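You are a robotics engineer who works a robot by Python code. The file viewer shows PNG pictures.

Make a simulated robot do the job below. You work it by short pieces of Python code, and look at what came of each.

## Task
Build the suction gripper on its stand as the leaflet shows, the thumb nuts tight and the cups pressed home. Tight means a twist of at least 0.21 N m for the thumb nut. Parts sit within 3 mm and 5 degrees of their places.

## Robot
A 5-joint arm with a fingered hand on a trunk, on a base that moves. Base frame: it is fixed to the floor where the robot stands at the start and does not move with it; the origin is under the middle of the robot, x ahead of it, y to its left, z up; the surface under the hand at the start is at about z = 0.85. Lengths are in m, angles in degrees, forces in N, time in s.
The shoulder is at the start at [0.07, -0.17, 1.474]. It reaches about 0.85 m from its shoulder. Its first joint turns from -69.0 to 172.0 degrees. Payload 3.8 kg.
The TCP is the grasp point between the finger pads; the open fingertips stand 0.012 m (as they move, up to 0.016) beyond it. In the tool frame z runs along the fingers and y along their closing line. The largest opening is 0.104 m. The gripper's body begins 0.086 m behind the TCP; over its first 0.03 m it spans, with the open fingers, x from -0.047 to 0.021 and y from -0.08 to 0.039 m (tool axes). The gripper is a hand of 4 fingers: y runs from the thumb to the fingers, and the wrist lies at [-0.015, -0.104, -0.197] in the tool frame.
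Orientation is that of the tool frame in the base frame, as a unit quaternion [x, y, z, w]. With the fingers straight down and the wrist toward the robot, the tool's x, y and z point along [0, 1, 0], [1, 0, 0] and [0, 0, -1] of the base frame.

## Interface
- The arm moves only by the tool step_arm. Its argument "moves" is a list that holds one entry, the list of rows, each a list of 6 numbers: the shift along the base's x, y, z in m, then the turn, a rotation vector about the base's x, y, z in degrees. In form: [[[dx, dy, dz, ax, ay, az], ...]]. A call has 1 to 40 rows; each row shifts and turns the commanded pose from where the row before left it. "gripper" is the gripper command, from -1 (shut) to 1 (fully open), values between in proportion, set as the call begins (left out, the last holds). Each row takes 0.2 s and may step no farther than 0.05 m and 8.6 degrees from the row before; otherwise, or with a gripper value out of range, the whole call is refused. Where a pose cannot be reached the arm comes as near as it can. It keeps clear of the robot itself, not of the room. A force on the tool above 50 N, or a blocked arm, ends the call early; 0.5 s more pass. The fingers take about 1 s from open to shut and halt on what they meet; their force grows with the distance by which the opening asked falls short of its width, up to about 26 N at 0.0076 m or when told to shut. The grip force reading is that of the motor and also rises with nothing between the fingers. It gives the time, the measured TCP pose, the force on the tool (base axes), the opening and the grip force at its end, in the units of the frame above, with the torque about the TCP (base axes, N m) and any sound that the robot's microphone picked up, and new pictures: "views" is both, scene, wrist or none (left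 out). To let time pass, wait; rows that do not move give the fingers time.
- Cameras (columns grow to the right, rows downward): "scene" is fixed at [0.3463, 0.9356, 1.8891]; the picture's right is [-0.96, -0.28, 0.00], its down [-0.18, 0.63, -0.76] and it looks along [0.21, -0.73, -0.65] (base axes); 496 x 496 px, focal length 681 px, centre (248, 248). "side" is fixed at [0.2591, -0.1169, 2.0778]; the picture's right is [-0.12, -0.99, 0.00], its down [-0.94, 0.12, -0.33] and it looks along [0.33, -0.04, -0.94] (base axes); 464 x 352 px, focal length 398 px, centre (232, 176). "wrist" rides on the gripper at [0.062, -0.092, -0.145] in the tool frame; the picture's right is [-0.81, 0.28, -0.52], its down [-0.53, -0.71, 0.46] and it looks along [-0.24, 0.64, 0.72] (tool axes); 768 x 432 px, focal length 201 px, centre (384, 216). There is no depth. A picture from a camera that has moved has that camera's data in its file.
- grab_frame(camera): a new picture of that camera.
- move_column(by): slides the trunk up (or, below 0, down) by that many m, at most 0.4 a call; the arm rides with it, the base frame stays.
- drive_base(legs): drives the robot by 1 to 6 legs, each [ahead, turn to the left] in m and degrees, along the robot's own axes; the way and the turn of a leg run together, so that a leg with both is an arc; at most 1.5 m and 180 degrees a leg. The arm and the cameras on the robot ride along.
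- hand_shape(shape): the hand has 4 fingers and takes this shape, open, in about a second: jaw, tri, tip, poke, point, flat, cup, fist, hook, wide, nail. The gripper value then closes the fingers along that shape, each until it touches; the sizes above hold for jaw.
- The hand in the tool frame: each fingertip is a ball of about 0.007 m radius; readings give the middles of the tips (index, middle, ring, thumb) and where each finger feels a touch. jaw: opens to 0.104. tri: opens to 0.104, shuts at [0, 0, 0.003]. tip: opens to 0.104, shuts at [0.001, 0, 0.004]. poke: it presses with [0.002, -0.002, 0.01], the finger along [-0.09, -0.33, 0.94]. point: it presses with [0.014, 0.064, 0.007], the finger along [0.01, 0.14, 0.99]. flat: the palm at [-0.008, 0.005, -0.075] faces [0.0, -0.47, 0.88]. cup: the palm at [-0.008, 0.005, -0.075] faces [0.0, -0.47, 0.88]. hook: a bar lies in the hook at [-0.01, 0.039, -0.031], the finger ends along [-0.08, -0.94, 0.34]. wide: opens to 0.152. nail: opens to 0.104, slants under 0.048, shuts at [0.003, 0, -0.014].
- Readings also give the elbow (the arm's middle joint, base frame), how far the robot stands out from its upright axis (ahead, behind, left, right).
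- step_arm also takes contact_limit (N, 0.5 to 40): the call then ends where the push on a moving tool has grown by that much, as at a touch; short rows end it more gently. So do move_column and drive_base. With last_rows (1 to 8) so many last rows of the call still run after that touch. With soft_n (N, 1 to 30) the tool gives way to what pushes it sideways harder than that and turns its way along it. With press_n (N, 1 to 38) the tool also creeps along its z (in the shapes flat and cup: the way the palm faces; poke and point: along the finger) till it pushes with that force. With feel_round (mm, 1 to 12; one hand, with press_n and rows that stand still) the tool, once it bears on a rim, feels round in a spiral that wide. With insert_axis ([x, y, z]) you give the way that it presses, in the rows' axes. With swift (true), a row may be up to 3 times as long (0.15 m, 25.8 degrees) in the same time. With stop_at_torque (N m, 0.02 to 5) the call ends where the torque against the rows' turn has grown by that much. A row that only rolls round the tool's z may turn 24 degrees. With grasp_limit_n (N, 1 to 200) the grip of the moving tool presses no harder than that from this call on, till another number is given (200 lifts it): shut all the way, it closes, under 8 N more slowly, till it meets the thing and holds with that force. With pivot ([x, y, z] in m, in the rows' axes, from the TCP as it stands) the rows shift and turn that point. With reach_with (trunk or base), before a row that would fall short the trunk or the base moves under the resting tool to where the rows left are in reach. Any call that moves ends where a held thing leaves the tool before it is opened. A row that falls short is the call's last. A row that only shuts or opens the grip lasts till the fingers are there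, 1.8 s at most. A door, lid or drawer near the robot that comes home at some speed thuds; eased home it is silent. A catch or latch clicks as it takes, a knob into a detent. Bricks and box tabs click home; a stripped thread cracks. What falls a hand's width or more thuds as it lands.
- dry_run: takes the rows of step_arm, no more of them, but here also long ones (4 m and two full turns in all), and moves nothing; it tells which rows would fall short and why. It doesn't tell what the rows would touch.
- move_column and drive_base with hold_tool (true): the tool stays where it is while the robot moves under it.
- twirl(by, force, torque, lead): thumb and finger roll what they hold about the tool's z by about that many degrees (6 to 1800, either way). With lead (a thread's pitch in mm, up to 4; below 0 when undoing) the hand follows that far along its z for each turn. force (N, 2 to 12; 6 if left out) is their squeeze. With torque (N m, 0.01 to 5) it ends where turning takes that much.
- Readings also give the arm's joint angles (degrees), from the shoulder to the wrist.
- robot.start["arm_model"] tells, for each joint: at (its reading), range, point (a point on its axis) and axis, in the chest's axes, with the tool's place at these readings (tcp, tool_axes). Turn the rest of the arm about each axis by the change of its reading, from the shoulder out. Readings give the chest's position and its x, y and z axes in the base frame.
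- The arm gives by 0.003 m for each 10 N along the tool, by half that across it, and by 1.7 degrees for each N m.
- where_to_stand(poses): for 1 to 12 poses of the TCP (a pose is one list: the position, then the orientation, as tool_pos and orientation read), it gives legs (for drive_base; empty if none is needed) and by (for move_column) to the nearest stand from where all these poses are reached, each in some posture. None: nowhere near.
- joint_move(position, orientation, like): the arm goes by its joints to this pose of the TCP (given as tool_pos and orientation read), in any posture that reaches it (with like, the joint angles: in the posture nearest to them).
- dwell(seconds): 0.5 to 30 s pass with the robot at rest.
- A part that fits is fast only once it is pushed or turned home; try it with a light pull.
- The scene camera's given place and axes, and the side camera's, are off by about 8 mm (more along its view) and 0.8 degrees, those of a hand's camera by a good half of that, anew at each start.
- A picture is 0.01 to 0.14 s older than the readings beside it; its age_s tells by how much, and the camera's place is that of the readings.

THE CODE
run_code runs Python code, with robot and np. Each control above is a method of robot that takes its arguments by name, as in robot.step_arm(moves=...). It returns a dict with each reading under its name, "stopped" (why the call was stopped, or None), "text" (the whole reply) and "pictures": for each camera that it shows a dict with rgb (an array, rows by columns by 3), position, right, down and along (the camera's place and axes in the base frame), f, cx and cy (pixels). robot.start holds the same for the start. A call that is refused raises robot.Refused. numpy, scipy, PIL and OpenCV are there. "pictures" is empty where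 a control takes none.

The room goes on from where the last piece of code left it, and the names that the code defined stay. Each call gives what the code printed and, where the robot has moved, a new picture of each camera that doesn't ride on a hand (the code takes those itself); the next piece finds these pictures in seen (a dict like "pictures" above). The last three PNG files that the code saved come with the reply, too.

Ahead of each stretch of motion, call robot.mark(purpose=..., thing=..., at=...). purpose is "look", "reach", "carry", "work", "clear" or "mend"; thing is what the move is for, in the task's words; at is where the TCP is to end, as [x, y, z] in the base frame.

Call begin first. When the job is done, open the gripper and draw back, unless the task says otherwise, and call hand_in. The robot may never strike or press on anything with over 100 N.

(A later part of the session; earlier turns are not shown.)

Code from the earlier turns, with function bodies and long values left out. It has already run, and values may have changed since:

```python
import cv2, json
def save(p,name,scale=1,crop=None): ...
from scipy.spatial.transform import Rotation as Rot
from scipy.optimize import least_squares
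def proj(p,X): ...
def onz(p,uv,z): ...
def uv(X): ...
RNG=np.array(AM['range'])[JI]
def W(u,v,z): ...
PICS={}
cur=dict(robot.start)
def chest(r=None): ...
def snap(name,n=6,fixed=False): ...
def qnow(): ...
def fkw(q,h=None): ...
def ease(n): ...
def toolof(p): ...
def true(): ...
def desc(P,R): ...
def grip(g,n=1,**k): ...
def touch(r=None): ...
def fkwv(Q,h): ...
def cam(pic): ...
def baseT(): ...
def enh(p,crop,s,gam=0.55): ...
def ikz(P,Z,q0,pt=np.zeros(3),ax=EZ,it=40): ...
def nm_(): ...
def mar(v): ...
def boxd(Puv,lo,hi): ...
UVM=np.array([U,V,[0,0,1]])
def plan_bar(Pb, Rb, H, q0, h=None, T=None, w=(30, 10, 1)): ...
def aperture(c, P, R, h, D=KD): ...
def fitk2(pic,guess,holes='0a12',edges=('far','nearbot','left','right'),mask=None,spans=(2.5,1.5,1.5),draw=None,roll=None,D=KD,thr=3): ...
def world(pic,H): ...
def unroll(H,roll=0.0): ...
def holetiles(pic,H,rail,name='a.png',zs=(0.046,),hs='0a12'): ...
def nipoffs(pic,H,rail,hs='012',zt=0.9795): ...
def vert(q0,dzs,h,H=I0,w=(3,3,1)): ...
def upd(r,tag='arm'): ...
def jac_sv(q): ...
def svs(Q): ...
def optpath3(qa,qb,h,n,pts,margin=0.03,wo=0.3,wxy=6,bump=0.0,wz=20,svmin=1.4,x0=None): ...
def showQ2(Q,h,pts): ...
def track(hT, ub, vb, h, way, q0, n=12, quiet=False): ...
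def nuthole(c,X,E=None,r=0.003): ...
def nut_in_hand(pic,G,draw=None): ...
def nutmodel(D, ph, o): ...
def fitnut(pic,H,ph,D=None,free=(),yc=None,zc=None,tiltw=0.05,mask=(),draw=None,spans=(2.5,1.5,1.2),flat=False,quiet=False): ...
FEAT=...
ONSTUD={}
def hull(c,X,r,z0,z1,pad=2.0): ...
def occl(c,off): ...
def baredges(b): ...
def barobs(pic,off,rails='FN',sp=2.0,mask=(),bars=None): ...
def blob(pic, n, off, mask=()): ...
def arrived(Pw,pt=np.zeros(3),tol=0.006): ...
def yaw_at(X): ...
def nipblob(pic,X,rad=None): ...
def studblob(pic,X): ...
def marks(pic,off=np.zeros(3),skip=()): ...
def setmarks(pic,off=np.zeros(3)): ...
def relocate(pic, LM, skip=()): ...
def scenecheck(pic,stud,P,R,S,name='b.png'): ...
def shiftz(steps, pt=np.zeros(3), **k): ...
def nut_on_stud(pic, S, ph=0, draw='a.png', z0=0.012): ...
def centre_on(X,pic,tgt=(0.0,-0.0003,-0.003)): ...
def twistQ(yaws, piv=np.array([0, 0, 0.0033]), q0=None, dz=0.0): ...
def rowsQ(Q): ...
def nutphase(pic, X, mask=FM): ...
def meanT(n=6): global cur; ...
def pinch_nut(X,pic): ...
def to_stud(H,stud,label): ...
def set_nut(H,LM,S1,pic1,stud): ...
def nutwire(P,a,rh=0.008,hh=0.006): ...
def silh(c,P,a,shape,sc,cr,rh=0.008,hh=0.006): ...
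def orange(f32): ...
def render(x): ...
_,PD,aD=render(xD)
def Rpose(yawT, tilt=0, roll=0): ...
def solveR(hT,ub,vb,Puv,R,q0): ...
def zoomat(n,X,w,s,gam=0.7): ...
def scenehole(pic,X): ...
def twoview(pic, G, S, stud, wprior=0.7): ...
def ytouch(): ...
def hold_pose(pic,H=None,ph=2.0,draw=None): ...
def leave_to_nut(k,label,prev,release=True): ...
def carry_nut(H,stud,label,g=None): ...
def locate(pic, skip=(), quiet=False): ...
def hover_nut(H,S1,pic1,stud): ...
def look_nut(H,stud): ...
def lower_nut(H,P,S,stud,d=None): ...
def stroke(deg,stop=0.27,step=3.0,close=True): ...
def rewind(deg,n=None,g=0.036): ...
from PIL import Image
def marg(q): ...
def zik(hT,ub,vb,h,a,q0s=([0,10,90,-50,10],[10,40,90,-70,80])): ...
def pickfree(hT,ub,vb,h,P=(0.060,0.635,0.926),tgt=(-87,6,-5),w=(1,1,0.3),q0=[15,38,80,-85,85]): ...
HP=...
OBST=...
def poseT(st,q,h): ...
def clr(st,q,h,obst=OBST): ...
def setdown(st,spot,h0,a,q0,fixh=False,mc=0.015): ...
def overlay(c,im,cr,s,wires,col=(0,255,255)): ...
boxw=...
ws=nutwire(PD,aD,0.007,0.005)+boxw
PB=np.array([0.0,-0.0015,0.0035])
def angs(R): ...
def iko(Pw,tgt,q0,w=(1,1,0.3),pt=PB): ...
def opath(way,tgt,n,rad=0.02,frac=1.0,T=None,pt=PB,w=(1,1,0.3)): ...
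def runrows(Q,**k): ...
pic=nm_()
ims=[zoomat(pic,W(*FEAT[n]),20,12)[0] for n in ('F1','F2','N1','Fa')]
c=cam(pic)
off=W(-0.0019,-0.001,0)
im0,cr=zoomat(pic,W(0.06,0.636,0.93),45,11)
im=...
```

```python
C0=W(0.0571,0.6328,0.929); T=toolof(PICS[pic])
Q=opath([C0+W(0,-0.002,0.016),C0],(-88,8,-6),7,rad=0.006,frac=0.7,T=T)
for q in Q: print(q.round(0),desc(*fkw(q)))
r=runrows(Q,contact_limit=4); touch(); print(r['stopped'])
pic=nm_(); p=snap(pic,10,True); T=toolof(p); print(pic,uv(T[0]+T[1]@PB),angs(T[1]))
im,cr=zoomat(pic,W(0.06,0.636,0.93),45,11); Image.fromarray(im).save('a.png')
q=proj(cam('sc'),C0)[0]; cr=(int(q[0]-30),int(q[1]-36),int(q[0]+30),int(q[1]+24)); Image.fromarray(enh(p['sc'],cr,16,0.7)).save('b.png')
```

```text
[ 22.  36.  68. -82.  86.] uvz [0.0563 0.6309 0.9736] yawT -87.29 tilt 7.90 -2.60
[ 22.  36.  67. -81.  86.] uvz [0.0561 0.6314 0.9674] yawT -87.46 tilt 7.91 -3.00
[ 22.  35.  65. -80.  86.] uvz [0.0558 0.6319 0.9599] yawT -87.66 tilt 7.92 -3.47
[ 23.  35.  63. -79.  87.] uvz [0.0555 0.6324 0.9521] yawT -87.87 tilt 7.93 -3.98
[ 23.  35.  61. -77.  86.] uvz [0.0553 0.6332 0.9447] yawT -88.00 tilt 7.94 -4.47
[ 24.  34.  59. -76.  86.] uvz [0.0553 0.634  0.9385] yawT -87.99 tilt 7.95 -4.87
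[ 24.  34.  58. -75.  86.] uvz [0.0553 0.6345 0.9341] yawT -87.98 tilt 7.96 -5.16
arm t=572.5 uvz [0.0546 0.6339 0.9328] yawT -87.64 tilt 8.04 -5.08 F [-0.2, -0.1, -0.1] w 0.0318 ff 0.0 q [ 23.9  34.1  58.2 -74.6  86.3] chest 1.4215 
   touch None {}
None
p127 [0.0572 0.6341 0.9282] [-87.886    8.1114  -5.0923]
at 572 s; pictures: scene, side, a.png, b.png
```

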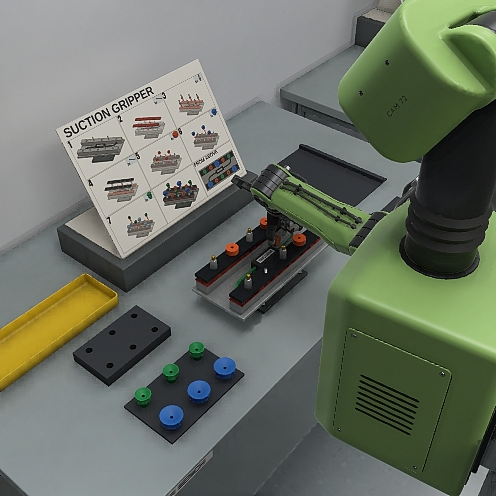

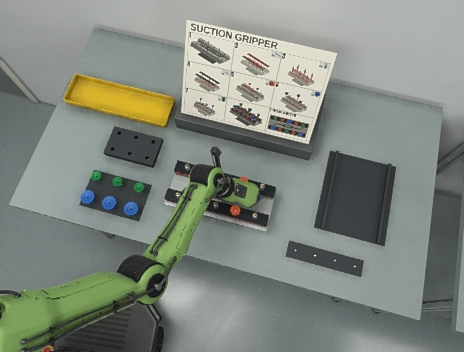

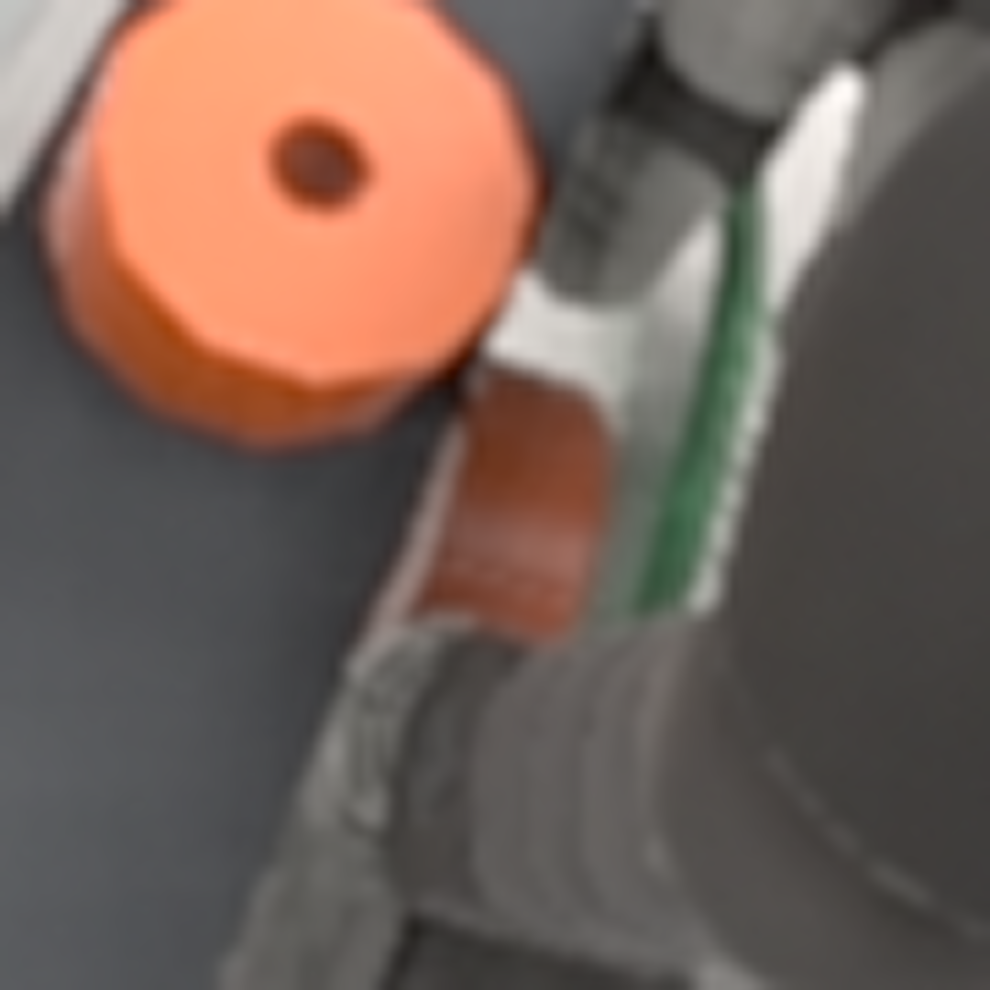

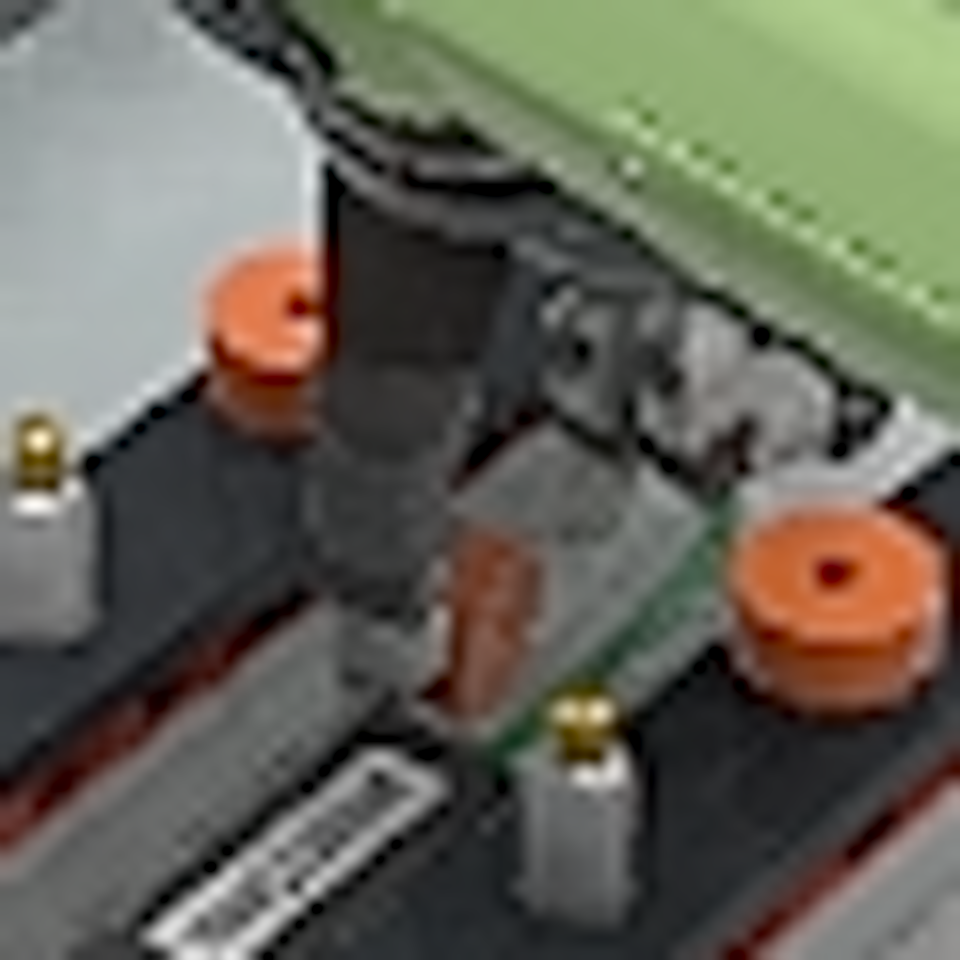

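```python
grip(-1,1,grasp_limit_n=10); touch()
pic=nm_(); p=snap(pic,10,True); T=toolof(p); print(pic,uv(T[0]+T[1]@PB),angs(T[1]))
im,cr=zoomat(pic,W(0.06,0.636,0.93),45,11); Image.fromarray(im).save('a.png')
q=proj(cam('sc'),C0)[0]; cr=(int(q[0]-30),int(q[1]-36),int(q[0]+30),int(q[1]+24)); Image.fromarray(enh(p['sc'],cr,16,0.7)).save('b.png')
```

```text
grip t=573.8 uvz [0.0548 0.6331 0.9331] yawT -87.65 tilt 8.06 -4.97 F [-0.2, -0.9, 1.0] w 0.0168 ff 10.5 q [ 23.8  34.2  58.5 -74.8  86.3] chest 1.4215 
   >> mean force: [0.01, -0.14, 0.46]
   tips [[0.0004, 0.015, 0.0048], [-0.0099, -0.0033, -0.0515], [-0.0251, -0.0072, -0.0604], [-0.0005, -0.0172, 0.0021]] {'touch': [[0.0001, 0.0101, 0.0066], None, None, [0.0022, -0.0126, 0.0058]]}
   touch [[0.0001, 0.0101, 0.0066], None, None, [0.0022, -0.0126, 0.0058]] {}
p128 [0.0572 0.6323 0.9309] [-87.8464   8.0772  -4.8206]
at 574 s; pictures: scene, side, a.png, b.png
```

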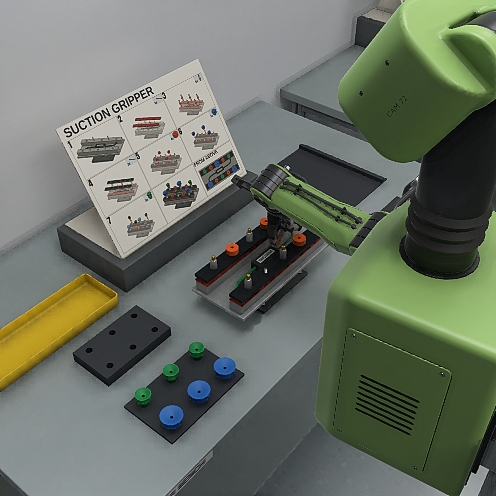

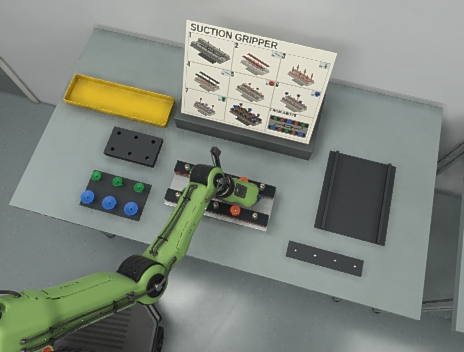

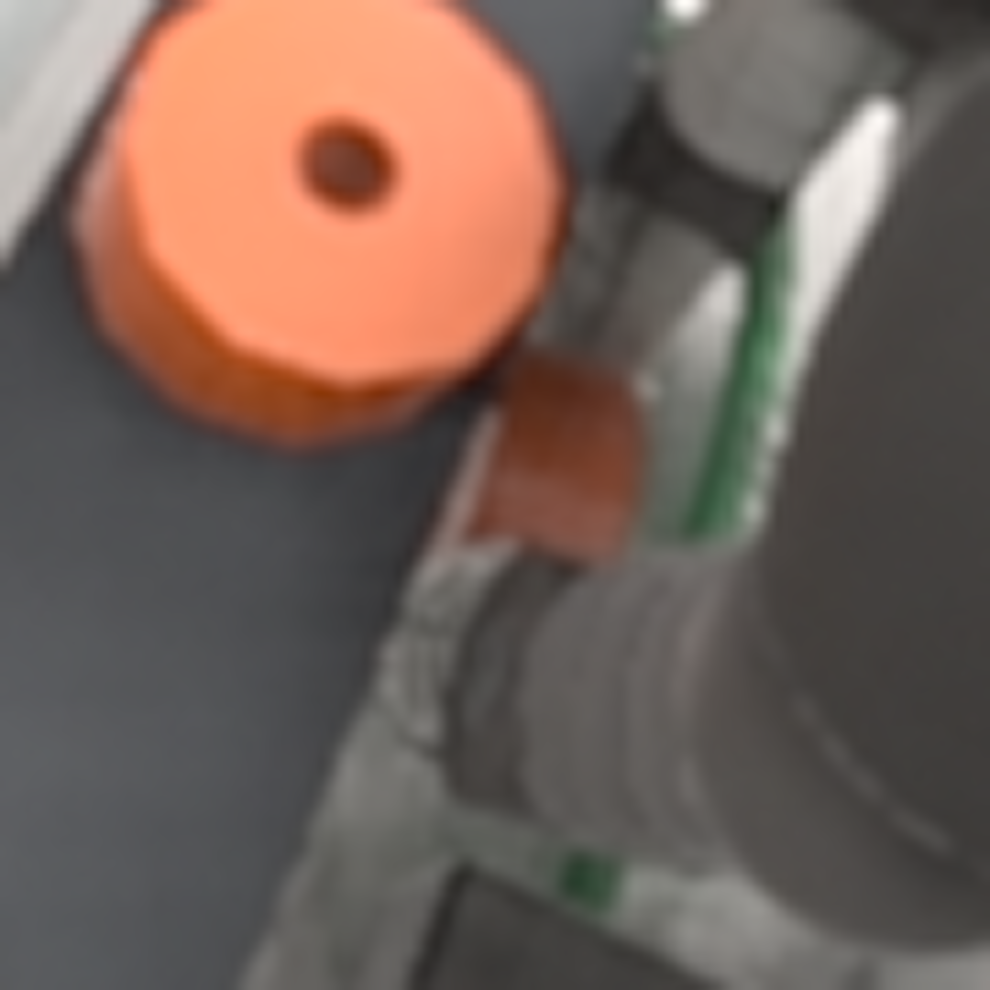

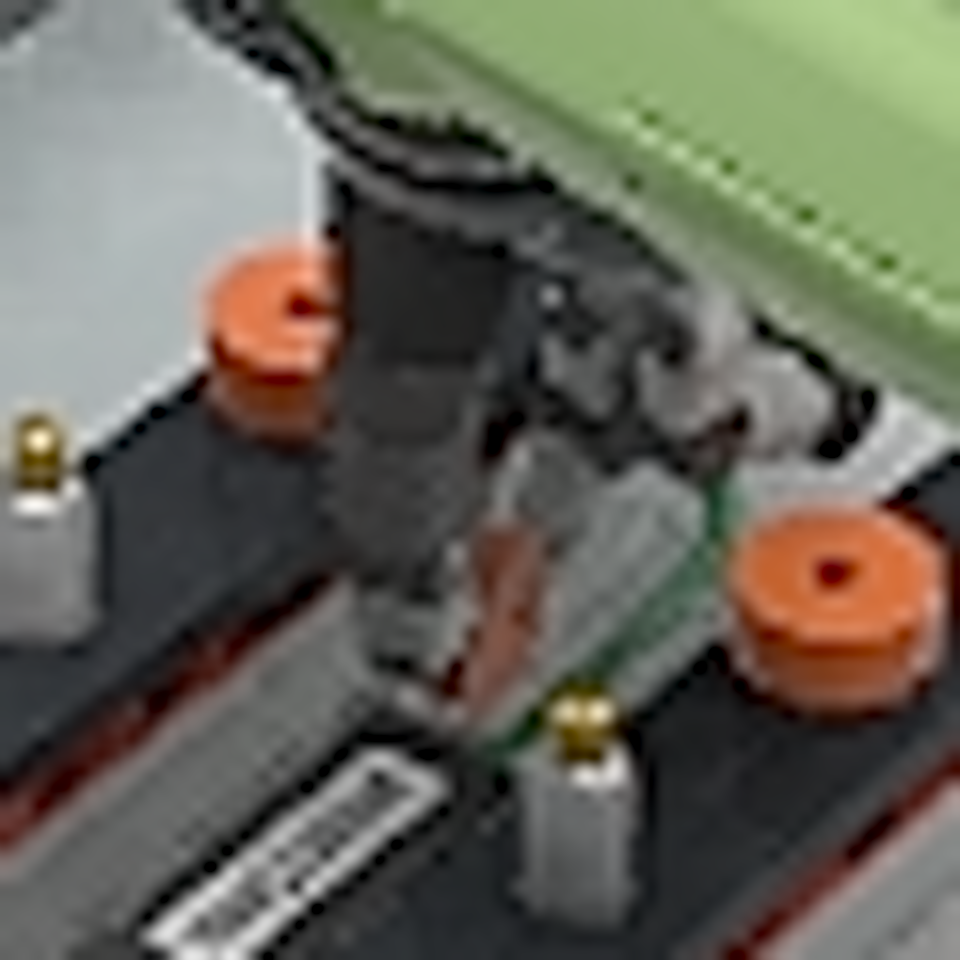

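```python
T=true(); C=T[0]+T[1]@PB
Q=opath([C+W(0,-0.005,0.003)],angs(T[1]),2,T=T); runrows(Q); touch(); print(cur['fingertips'],cur['gripper_width'])
r=upd(robot.dwell(seconds=1.0),'dwell'); touch(); print(cur['fingertips'],cur['gripper_width'])
pic=nm_(); p=snap(pic,10,True); T=toolof(p); print(pic,uv(T[0]+T[1]@PB),angs(T[1]))
cr=(335,215,425,305); Image.fromarray(np.hstack([enh(PICS['p128'],cr,7,0.7),enh(p,cr,7,0.7)])).save('a.png')
```

```text
arm t=574.6 uvz [0.0535 0.6275 0.937 ] yawT -87.70 tilt 7.94 -4.36 F [-0.1, -0.2, 0.7] w 0.0177 ff 9.8 q [ 22.3  34.6  61.  -76.1  86.8] chest 1.4211 
   touch [[-0.0004, 0.01, 0.0055], None, None, [0.0009, -0.0134, 0.0047]] {}
[[0.0004, 0.0137, 0.0038], [-0.0082, -0.0029, -0.058], [-0.0251, -0.0054, -0.0652], [0.0011, -0.0178, 0.0032]] 0.0177
dwell t=575.6 uvz [0.054  0.6303 0.9366] yawT -87.70 tilt 7.94 -4.36 F [0.0, 0.2, -0.7] w 0.0177 ff 10.1 q [ 22.4  34.6  60.9 -76.1  86.8] chest 1.4211 
   >> mean force: [-0.17, 0.06, -0.08]
   touch [[-0.0003, 0.0102, 0.0055], None, None, [0.0014, -0.013, 0.0049]] {}
[[0.0004, 0.0137, 0.0038], [-0.0075, -0.0029, -0.0581], [-0.0254, -0.0051, -0.0659], [0.0011, -0.0178, 0.0032]] 0.0177
p129 [0.0562 0.6289 0.9325] [-87.8679   8.0637  -4.3301]
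at 576 s; pictures: scene, side, a.png
```

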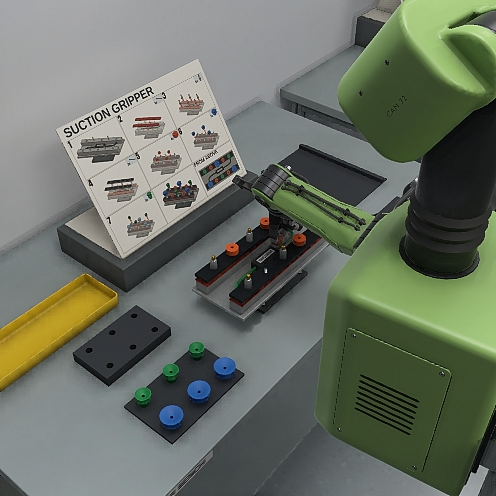

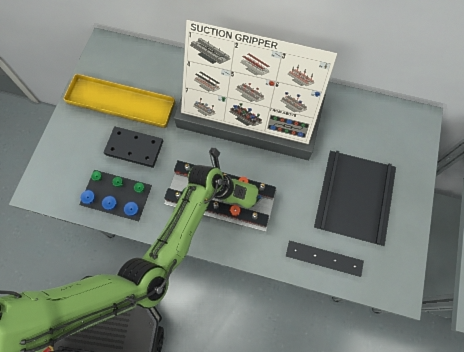

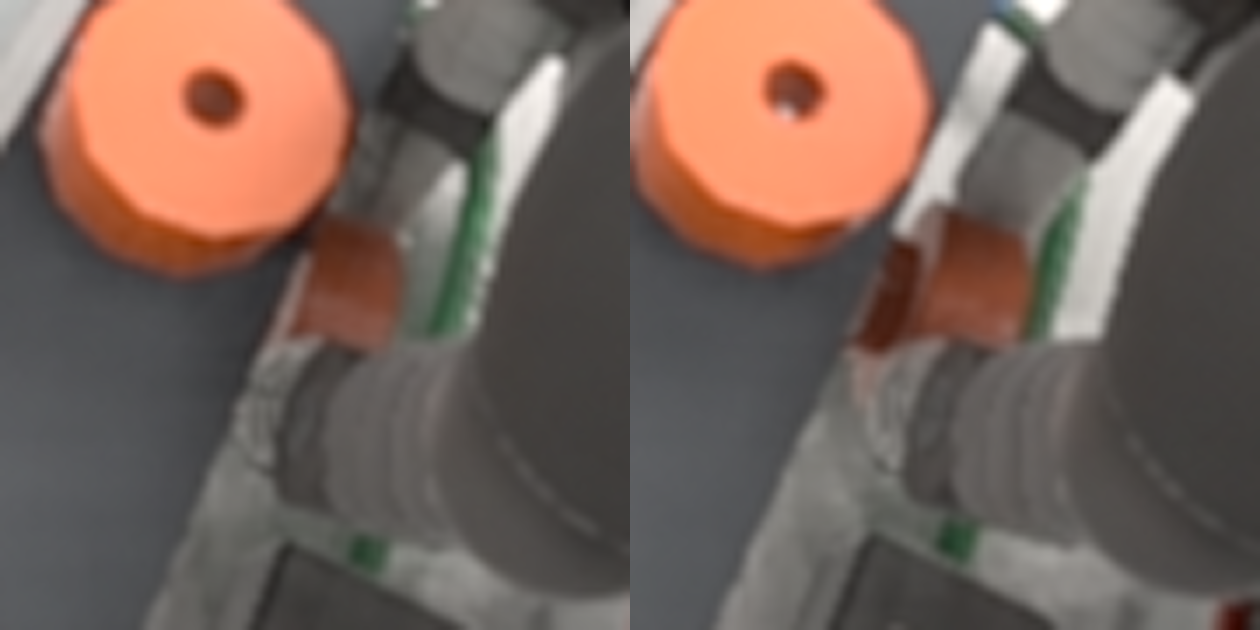

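```python
c=cam(pic); Pt,Rt=toolof(p)
aw=W(np.sin(np.radians(10)),np.cos(np.radians(10)),0); at=toolof(PICS['p128'])[1].T@aw; print('axis in tool (prior)',at)
ims=[]
for (G,a_) in [(np.array([-0.0045,-0.0015,0.0105]),at),(np.array([-0.0045,-0.0015,0.0105]),np.array([0.99,0,0.14]))]:
    w_=nutwire(Pt+Rt@G,Rt@a_,0.007,0.005); A_=Rt@a_; w_[2]=w_[1]+A_*0.010; w_[3]=w_[3]-A_*0.002
    cr=(355,225,405,285); ims.append(overlay(c,enh(p,cr,14,0.6),cr,14,w_))
Image.fromarray(np.hstack(ims)).save('a.png')
q=proj(cam('sc'),C0)[0]; cr=(int(q[0]-16),int(q[1]-18),int(q[0]+16),int(q[1]+14)); Image.fromarray(enh(p['sc'],cr,28,0.6)).save('b.png')
```

```text
axis in tool (prior) [ 0.9791 -0.136   0.151 ]
at 576 s; pictures: a.png, b.png
```

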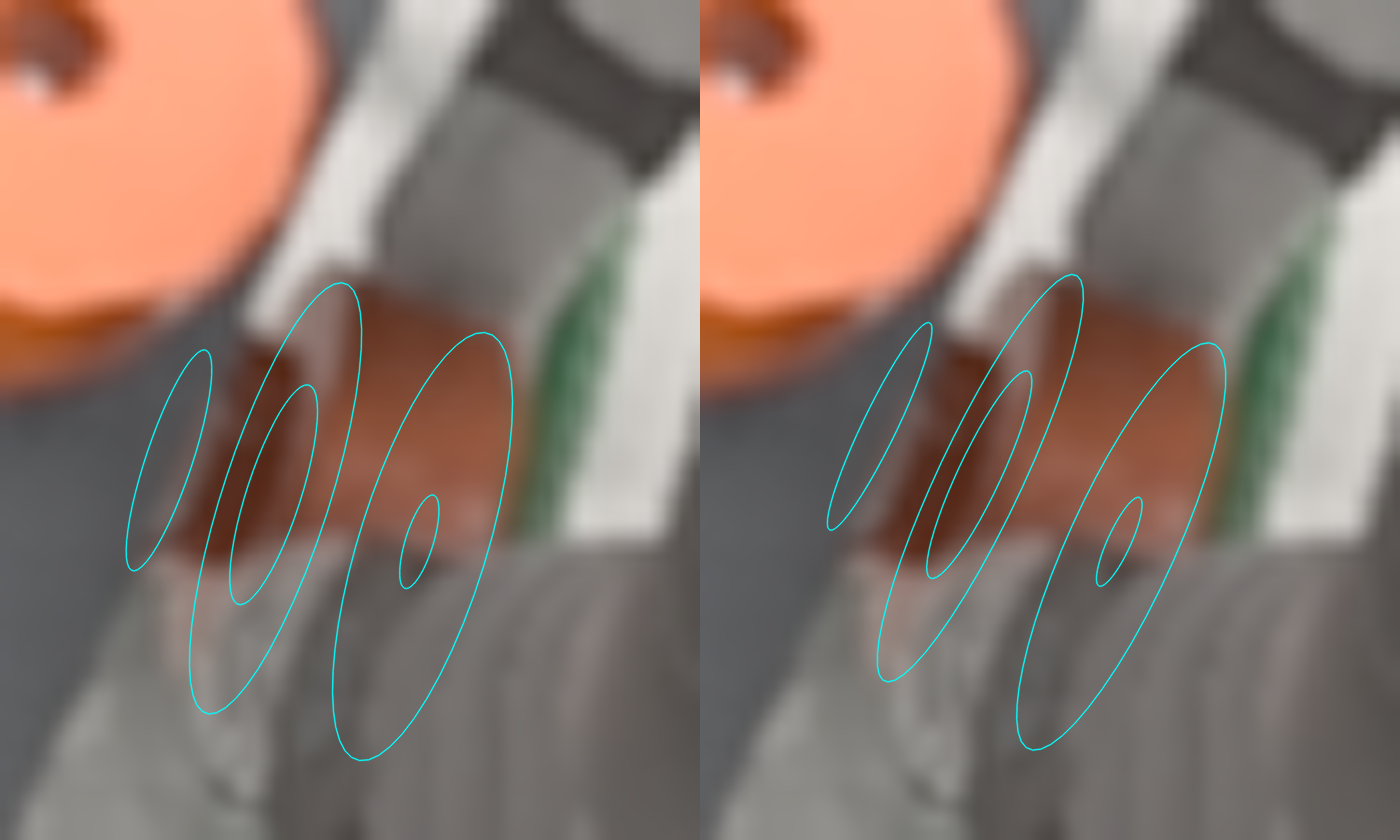

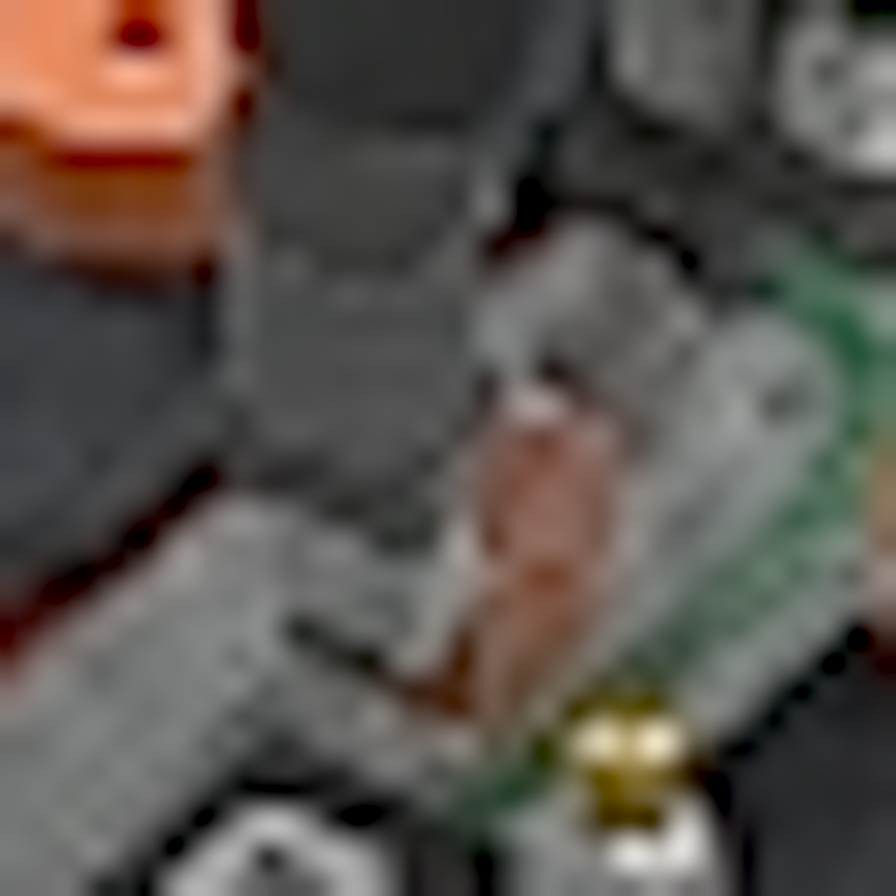

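```python
AT=at/np.linalg.norm(at); GT=np.array([-0.0045,-0.001,0.0105]); HB=GT+AT*0.0165
HP[0,:3]=[0.0004,0.0137,0.0038]; HP[1,:3]=[0.001,-0.0178,0.003]; HP[2,:3]=[0.004,0.028,-0.018]; HP[3,:3]=[0.008,0.038,-0.045]; HP[5,:3]=[0.003,-0.033,-0.02]
c_=uv(chest()[0]); ST=(baseT()[1],c_[0],c_[1]); hh=c_[2]
def setdown2(spot,q0,mc=0.015,zt=0.85,mf=0.005):
    def f(q):
        P,R=poseT(ST,q,hh); n=R@AT; X=P+R@HB; c=clr(ST,q,hh); need=np.full(c.shape,mc); need[:2]=mf; need[[2,5]]=0.007
        return np.r_[(X-[spot[0],spot[1],zt+0.007*np.hypot(*n[:2])])*[500,500,8000],np.degrees(n[:2])*0.5,(np.clip(need-c,0,None)*3000).ravel()]
    s=least_squares(f,q0,bounds=(RNG[:,0]+6,RNG[:,1]-6)); q=s.x; P,R=poseT(ST,q,hh)
    return q,P+R@HB,R,np.degrees(np.arccos(-(R@AT)[2])),clr(ST,q,hh).min(1),s.cost
for spot in [(0.30,0.49),(0.26,0.49),(0.22,0.49),(0.18,0.49)]:
    q,X,R,lean,cl,cost=setdown2(spot,np.array([-28,20,85,15,-55.]))
    o=zik(*ST,hh,np.r_[X[:2],0.864])
    print(spot,q.round(0),X.round(3),'lean %.0f'%lean,'n',(R@AT).round(2),'z',R[:,2].round(2),'clr',(cl*1000).round(0).astype(int),'sv %.1f'%svs(q[None])[0],'| down',o[0].round(0),'yaw %.0f marg %.0f'%o[1:3])
```

```text
(0.3, 0.49) [-26.  14.  83.  22. -62.] [0.297 0.483 0.851] lean 10 n [ 0.03 -0.17 -0.99] z [-0.42  0.85 -0.31] clr [  9   6   7  15  22   7  15  48  40  61  62  77 129 101] sv 1.9 | down [-17.  19. 104. -54.  31.] yaw -13 marg 40
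(0.26, 0.49) [-26.  20.  81.  23. -58.] [0.26  0.487 0.851] lean 11 n [ 0.01 -0.19 -0.98] z [-0.41  0.85 -0.32] clr [  9   7  11  15  23   9  15  46  56  61  62  75 127  98] sv 1.9 | down [-17.  24. 102. -54.  40.] yaw -19 marg 42
(0.22, 0.49) [-26.  25.  77.  27. -53.] [0.22  0.487 0.851] lean 11 n [-0.   -0.2  -0.98] z [-0.39  0.86 -0.33] clr [  9   7  11  15  23   9  15  46  58  62  62  75 126  98] sv 1.8 | down [-17.  28. 100. -55.  49.] yaw -26 marg 44
(0.18, 0.49) [-26.  30.  72.  32. -48.] [0.18  0.487 0.851] lean 11 n [-0.   -0.2  -0.98] z [-0.37  0.87 -0.33] clr [  9   7  11  15  23   9  15  46  58  62  62  75 126  98] sv 1.8 | down [-17.  32.  97. -56.  58.] yaw -34 marg 47
at 576 s; pictures: none, as the robot has not moved
```

```python
q,X,R,lean,cl,cost=setdown2((0.28,0.483),np.array([-26,17,82,22,-60.]),zt=0.85); qs=q; print(q.round(1),X,lean,(cl*1000).round(0))
def axq(Pw,A,q0,pt,ax): return ikz([Pw],[A],q0,pt,ax)[0]
Ps,Rs=fkw(qs); As=Rs@AT; Xs=Ps+Rs@HB
qh=axq(Xs+[0,0,0.022],As,qs,HB,AT); print(qh.round(1))
T=true(); C=T[0]+T[1]@PB
QL=opath([C+W(0,-0.012,0.085)],angs(T[1])+[0,0,4],5,T=T); print(QL.round(0))
HPN=np.vstack([HP,np.r_[GT+AT*0.007,0.017]])
def clrQ(Q,HPx,obst=OBST):
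    P,R=fkwv(Q,hh); X=(P[:,None]+np.einsum('nij,kj->nki',R,HPx[:,:3]))@UVM.T
    return np.stack([boxd(X,*b)-HPx[:,3] for b in obst.values()],-1)
def optfree(qa,qb,n,HPx,margin=0.03,grow=0.3,obst=OBST,wp=4):
    s=np.linspace(0,1,n+1); de=clrQ(np.array([qa,qb]),HPx,obst); M=np.minimum(margin,np.minimum(de[0]+grow*s[:,None,None],de[1]+grow*(1-s[:,None,None])))
    def f(x):
        Q=np.vstack([qa,x.reshape(-1,5),qb]); P,R=fkwv(Q,hh)
        return np.r_[(np.diff(Q,2,axis=0)*n*n/60).ravel(),(np.diff(Q,axis=0)*n/60).ravel(),(np.diff(P,2,axis=0)*n*n*wp).ravel(),(np.diff(P,axis=0)*n*wp).ravel(),(np.clip(M-clrQ(Q,HPx,obst),0,None)*1500).ravel(),np.clip(1.4-svs(Q),0,None)*20]
    x0=np.linspace(qa,qb,n+1)[1:-1]; lo=np.tile(RNG[:,0]+2,n-1);hi=np.tile(RNG[:,1]-2,n-1)
    return np.vstack([qa,least_squares(f,np.clip(x0.ravel(),lo+1e-3,hi-1e-3),bounds=(lo,hi),max_nfev=80).x.reshape(-1,5),qb])
QM=optfree(QL[-1],qh,14,HPN)
for q,c1,s1 in zip(QM,clrQ(QM,HPN).min(1),svs(QM)): print(q.round(0),desc(*fkw(q)),(c1*1000).round(0),'sv %.1f'%s1)
```

```text
[-26.3  16.5  81.1  24.8 -60. ] [0.28   0.4822 0.8512] 9.363720829386251 [  9.   6.  12.  15.  23.   7.  15.  48.  48.  61.  63.  78. 129. 103.]
[-28.8  18.7  87.2  21.7 -58.2]
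[[ 21.  35.  64. -79.  87.]
 [ 20.  36.  69. -82.  87.]
 [ 19.  38.  74. -86.  87.]
 [ 19.  39.  78. -90.  87.]
 [ 19.  40.  80. -92.  87.]]
[ 19.  40.  80. -92.  87.] uvz [0.0536 0.6161 1.0229] yawT -87.88 tilt 7.92 1.03 [145.  14.  80. 296. 301.] sv 2.2
[ 12.  42.  90. -90.  76.] uvz [0.0628 0.6034 1.0367] yawT -71.72 tilt 2.71 6.53 [158.  27.  93. 292. 302.] sv 2.3
[  6.  44.  99. -87.  64.] uvz [0.0752 0.5874 1.0447] yawT -54.99 tilt -4.97 10.36 [166.  35. 101. 285. 298.] sv 2.2
[ -1.  47. 106. -83.  53.] uvz [0.09   0.5698 1.0471] yawT -37.94 tilt -13.92 11.53 [168.  37. 103. 264. 290.] sv 2.0
[ -7.  48. 112. -78.  41.] uvz [0.1068 0.5522 1.0443] yawT -21.34 tilt -22.79 9.94 [166.  35. 101. 243. 288.] sv 1.8
[-13.  50. 117. -73.  30.] uvz [0.1248 0.5358 1.0367] yawT -5.84 tilt -30.35 6.37 [158.  31.  94. 227. 278.] sv 1.5
[-19.  50. 119. -66.  19.] uvz [0.1438 0.5216 1.0248] yawT 8.30 tilt -35.86 2.16 [147.  29.  84. 219. 252.] sv 1.4
[-23.  49. 120. -58.   9.] uvz [0.1631 0.5105 1.0094] yawT 21.08 tilt -39.36 -1.35 [132.  29.  72. 196. 230.] sv 1.3
[-27.  47. 120. -49.  -1.] uvz [0.1823 0.5028 0.9917] yawT 32.48 tilt -41.82 -3.27 [115.  30.  59. 165. 213.] sv 1.4
[-30.  45. 118. -39. -11.] uvz [0.2009 0.4974 0.973 ] yawT 42.28 tilt -44.37 -3.50 [ 96.  36.  46. 135. 201.] sv 1.6
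[-31.  41. 114. -28. -21.] uvz [0.2185 0.4933 0.9543] yawT 50.26 tilt -47.79 -2.31 [ 78.  39.  35. 108. 190.] sv 1.8
[-32.  36. 109. -16. -31.] uvz [0.2352 0.4897 0.9363] yawT 56.31 tilt -52.41 -0.25 [ 60.  41.  30.  83. 181.] sv 2.1
[-32.  30. 103.  -3. -40.] uvz [0.251  0.4859 0.9194] yawT 60.50 tilt -58.15 2.09 [ 44.  43.  30.  59. 175.] sv 2.2
[-31.  25.  95.   9. -49.] uvz [0.2668 0.4809 0.9036] yawT 63.07 tilt -64.64 4.09 [ 29.  47.  34.  38. 168.] sv 2.1
[-29.  19.  87.  22. -58.] uvz [0.2834 0.4737 0.8884] yawT 64.28 tilt -71.41 5.29 [ 15.  55.  41.  25. 166.] sv 1.9
at 576 s; pictures: none, as the robot has not moved
```

```python
from scipy.ndimage import gaussian_filter1d
def timed(Qs,n,sm=6):
    Qs=np.array(Qs); P,R=fkwv(Qs,hh); d=np.maximum(np.linalg.norm(np.diff(P,axis=0),axis=1)/0.022,np.degrees(np.linalg.norm(Rot.from_matrix(R[1:]@R[:-1].transpose(0,2,1)).as_rotvec(),axis=1))/6.5)+1e-6
    s=np.r_[0,np.cumsum(d)]; print('  rows wanted %.1f'%s[-1]); s/=s[-1]; t=np.linspace(0,1,201); D=np.stack([np.interp(t,s,Qs[:,i]) for i in range(5)],1)
    Dp=np.vstack([2*D[0]-D[40:0:-1],D,2*D[-1]-D[-2:-42:-1]]); D=gaussian_filter1d(Dp,sm,axis=0)[40:-40]
    return np.stack([np.interp(ease(n),t,D[:,i]) for i in range(5)],1)
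Qr=timed(np.vstack([qnow(),QL,QM[1:]]),30)
for q,c1 in list(zip(Qr,clrQ(Qr,HPN).min(1)))[:10]: print(q.round(0),desc(*fkw(q)),(c1*1000).round(0))
robot.mark(purpose='mend',thing='thumb nut',at=list(map(float,Ps)))
r=runrows(Qr); touch(); print(r['stopped'])
pic=nm_(); p=snap(pic,10,True); T=toolof(p); print(pic,uv(T[0]+T[1]@HB),uv(T[1]@AT))
save(p,'c.png',1.5)
cr=(345,215,415,295); Image.fromarray(overlay(cam(pic),enh(p,cr,11,0.7),cr,11,nutwire(T[0]+T[1]@GT,T[1]@AT,0.007,0.0045))).save('a.png')
X=T[0]+T[1]@GT; ims=[]
for k in ('sc','sd'):
    q=proj(cam(k),X)[0]; w=22 if k=='sc' else 16; cr=(int(q[0]-w),int(q[1]-w),int(q[0]+w),int(q[1]+w)); s_=352//w; ims.append(overlay(cam(k),enh(p[k],cr,s_,0.7),cr,s_,nutwire(X,T[1]@AT,0.007,0.0045)))
Image.fromarray(np.hstack(ims)).save('b.png')
```

```text
rows wanted 31.2
[ 22.  35.  64. -79.  87.] uvz [0.0528 0.6268 0.9502] yawT -87.85 tilt 7.96 -3.56 [ 72. -59.   7. 264. 268.]
[ 21.  36.  68. -81.  87.] uvz [0.0527 0.625  0.9647] yawT -87.86 tilt 7.96 -2.62 [ 87. -44.  22. 270. 274.]
[ 20.  37.  72. -84.  87.] uvz [0.0528 0.6226 0.9812] yawT -87.83 tilt 7.94 -1.56 [103. -28.  38. 277. 281.]
[ 19.  38.  75. -88.  87.] uvz [0.0531 0.6199 0.9986] yawT -87.54 tilt 7.86 -0.37 [121. -10.  56. 284. 290.]
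[ 18.  39.  79. -90.  86.] uvz [0.0538 0.6165 1.0145] yawT -86.13 tilt 7.49 1.06 [136.   5.  71. 291. 297.]
[ 17.  40.  83. -91.  83.] uvz [0.0557 0.6124 1.0255] yawT -82.43 tilt 6.43 2.88 [147.  16.  82. 294. 301.]
[ 14.  41.  87. -90.  79.] uvz [0.0591 0.6075 1.0321] yawT -76.70 tilt 4.52 4.96 [154.  23.  89. 294. 302.]
[ 12.  42.  91. -89.  74.] uvz [0.0634 0.6017 1.0369] yawT -70.07 tilt 1.97 6.99 [158.  27.  93. 291. 302.]
[  9.  43.  95. -88.  69.] uvz [0.0684 0.5952 1.0407] yawT -63.06 tilt -1.12 8.78 [162.  31.  97. 289. 301.]
[  6.  44.  98. -87.  64.] uvz [0.0742 0.588  1.0436] yawT -55.69 tilt -4.66 10.21 [165.  34. 100. 285. 298.]
arm t=582.0 uvz [0.2853 0.4733 0.887 ] yawT 64.19 tilt -71.25 5.41 F [-0.1, -0.5, -0.4] w 0.0164 ff 10.2 q [-28.9  18.4  87.2  21.7 -58.2] chest 1.4206 
   touch [[0.001, 0.0097, 0.0057], None, None, [0.0006, -0.0119, 0.0051]] {}
None
p130 [0.2801 0.4792 0.872 ] [ 0.0325 -0.1586 -0.9868]
at 582 s; pictures: scene, side, c.png, a.png, b.png
```

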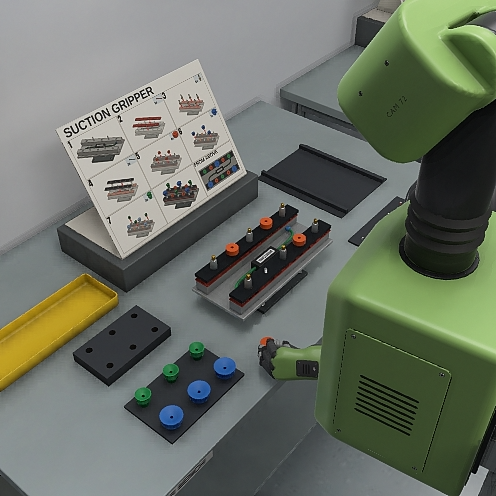

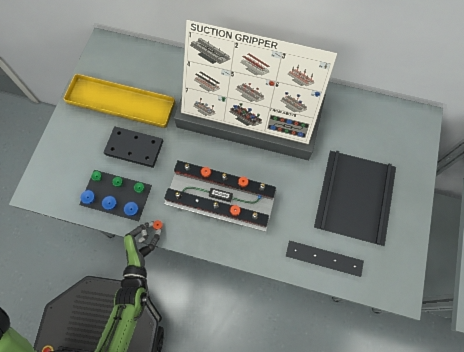

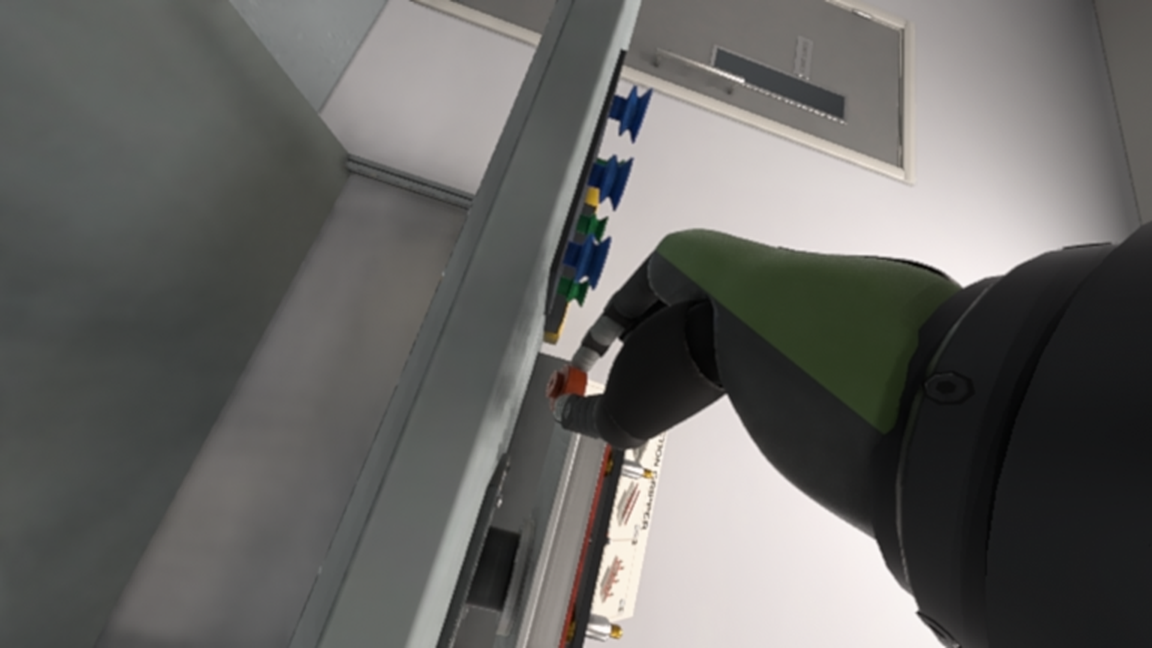

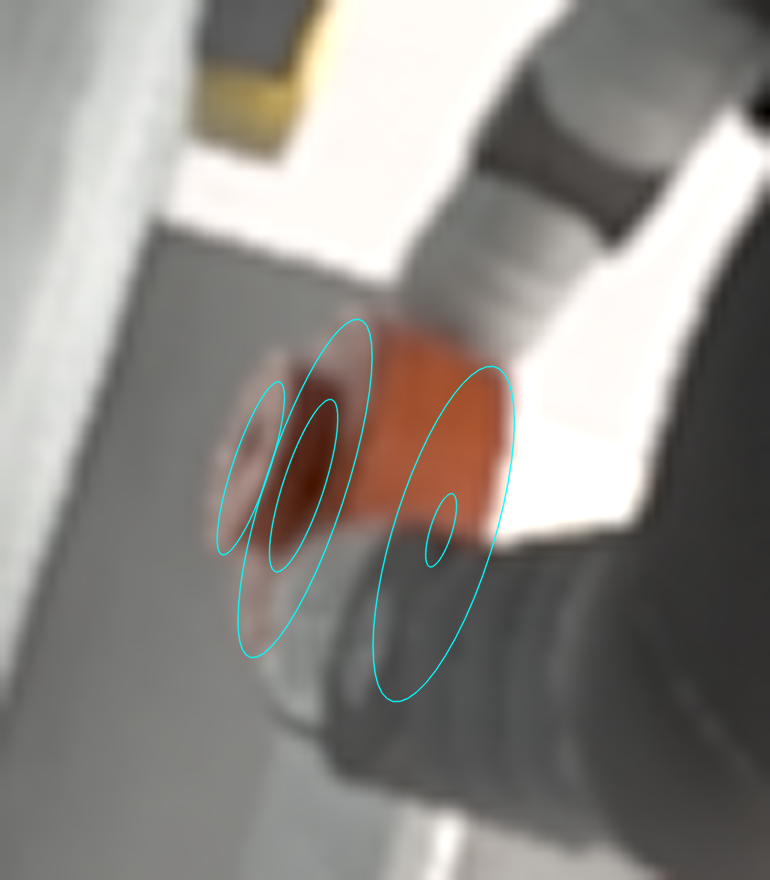

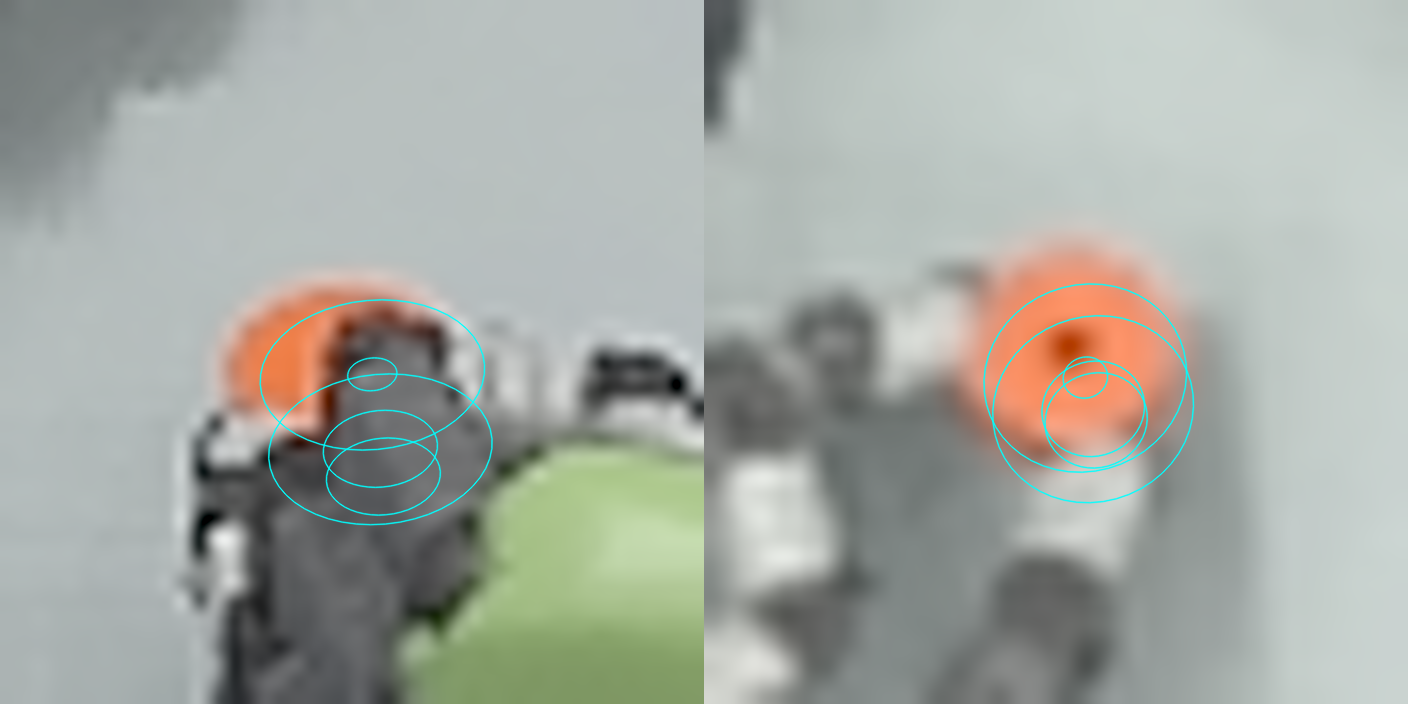

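```python
PPROF=pic
def shifta(steps,pt,ax,**k):
    q0=qnow(); Mp,Mr=fkw(q0); P=np.array([Mp+Mr@pt+W(*(np.array(s)/1000)) for s in steps])
    Q=ikz(P,np.tile(Mr@ax,(len(P),1)),q0,pt,ax); return upd(robot.step_arm(moves=[rowsQ(Q)],**k),'shift')
r=shifta([(0,0,-z) for z in np.cumsum([5,5,4,3,1.5,1.2,1,1,1,1,1])],HB,AT,contact_limit=2); touch(); print(r['stopped'])
pic=nm_(); p=snap(pic,10,True); T=toolof(p); print(pic,uv(T[0]+T[1]@HB),uv(T[1]@AT))
cr=(345,215,415,295); Image.fromarray(enh(p,cr,11,0.7)).save('a.png')
```

```text
shift t=584.7 uvz [0.2868 0.4732 0.862 ] yawT 62.60 tilt -71.49 5.30 F [0.7, -0.9, 1.2] w 0.0157 ff 4.6 q [-26.1  16.   80.6  25.2 -60.4] chest 1.4205 
   touch [[-0.0007, 0.0097, 0.0059], None, None, [-0.0008, -0.012, 0.0053]] {}
None
p131 [0.2806 0.4796 0.8474] [ 0.0294 -0.1595 -0.9868]
at 585 s; pictures: scene, side, a.png
```

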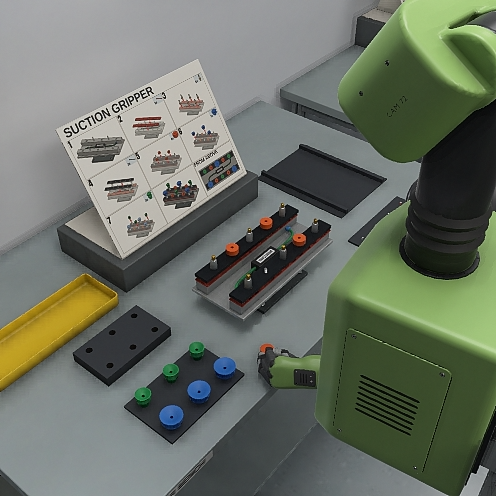

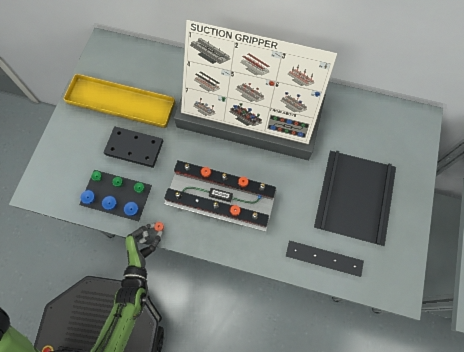

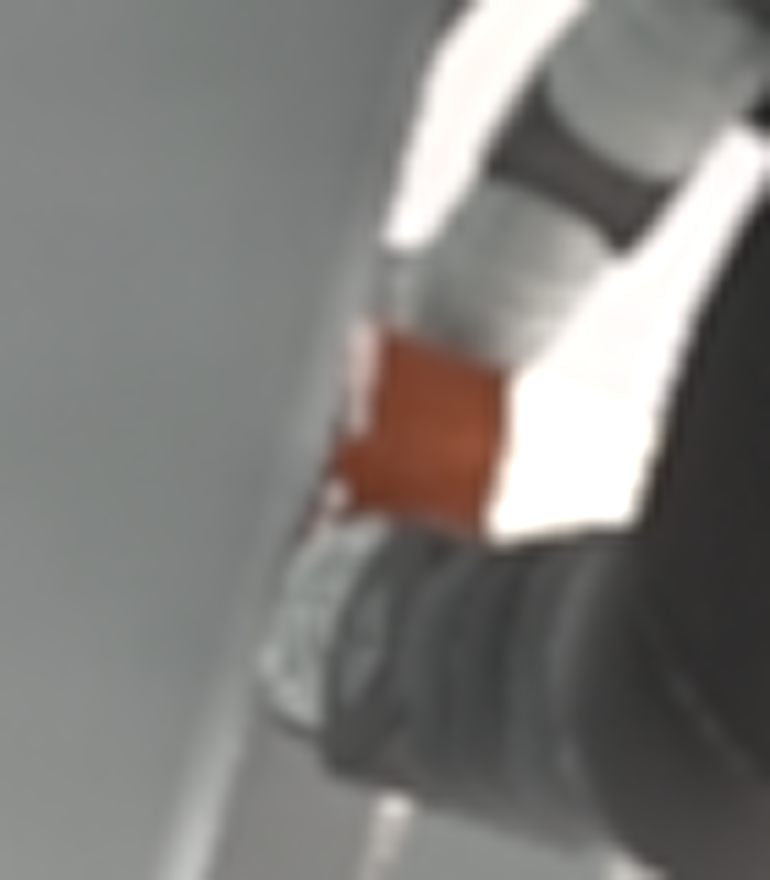

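```python
r=upd(robot.dwell(seconds=0.5),'dwell'); touch()
X=W(0.2825,0.4835,0.867); ims=[]
for k in ('sc','sd'):
  for pp in (PICS['p130'],p):
    q=proj(cam(k),X)[0]; w=16; cr=(int(q[0]-w),int(q[1]-w),int(q[0]+w),int(q[1]+w)); s_=16; ims.append(overlay(cam(k),enh(pp[k],cr,s_,0.7),cr,s_,nutwire(X,np.array([0,0.001,-1.]),0.007,0.0045)))
Image.fromarray(np.vstack([np.hstack(ims[:2]),np.hstack(ims[2:])])).save('b.png')
c=cam(pic); print(uv(c['position'])); 
save(p,'c.png',1.5)
```

```text
dwell t=585.2 uvz [0.2865 0.4733 0.8617] yawT 62.60 tilt -71.49 5.30 F [0.1, 0.3, 0.3] w 0.0175 ff 4.2 q [-26.1  16.   80.6  25.1 -60.3] chest 1.4205 
   >> mean force: [-0.06, 0.31, 0.61]
   touch [[-0.0004, 0.0097, 0.0048], None, None, [-0.0005, -0.012, 0.0058]] {}
[0.2806 0.3017 0.8388]
at 585 s; pictures: scene, side, b.png, c.png
```

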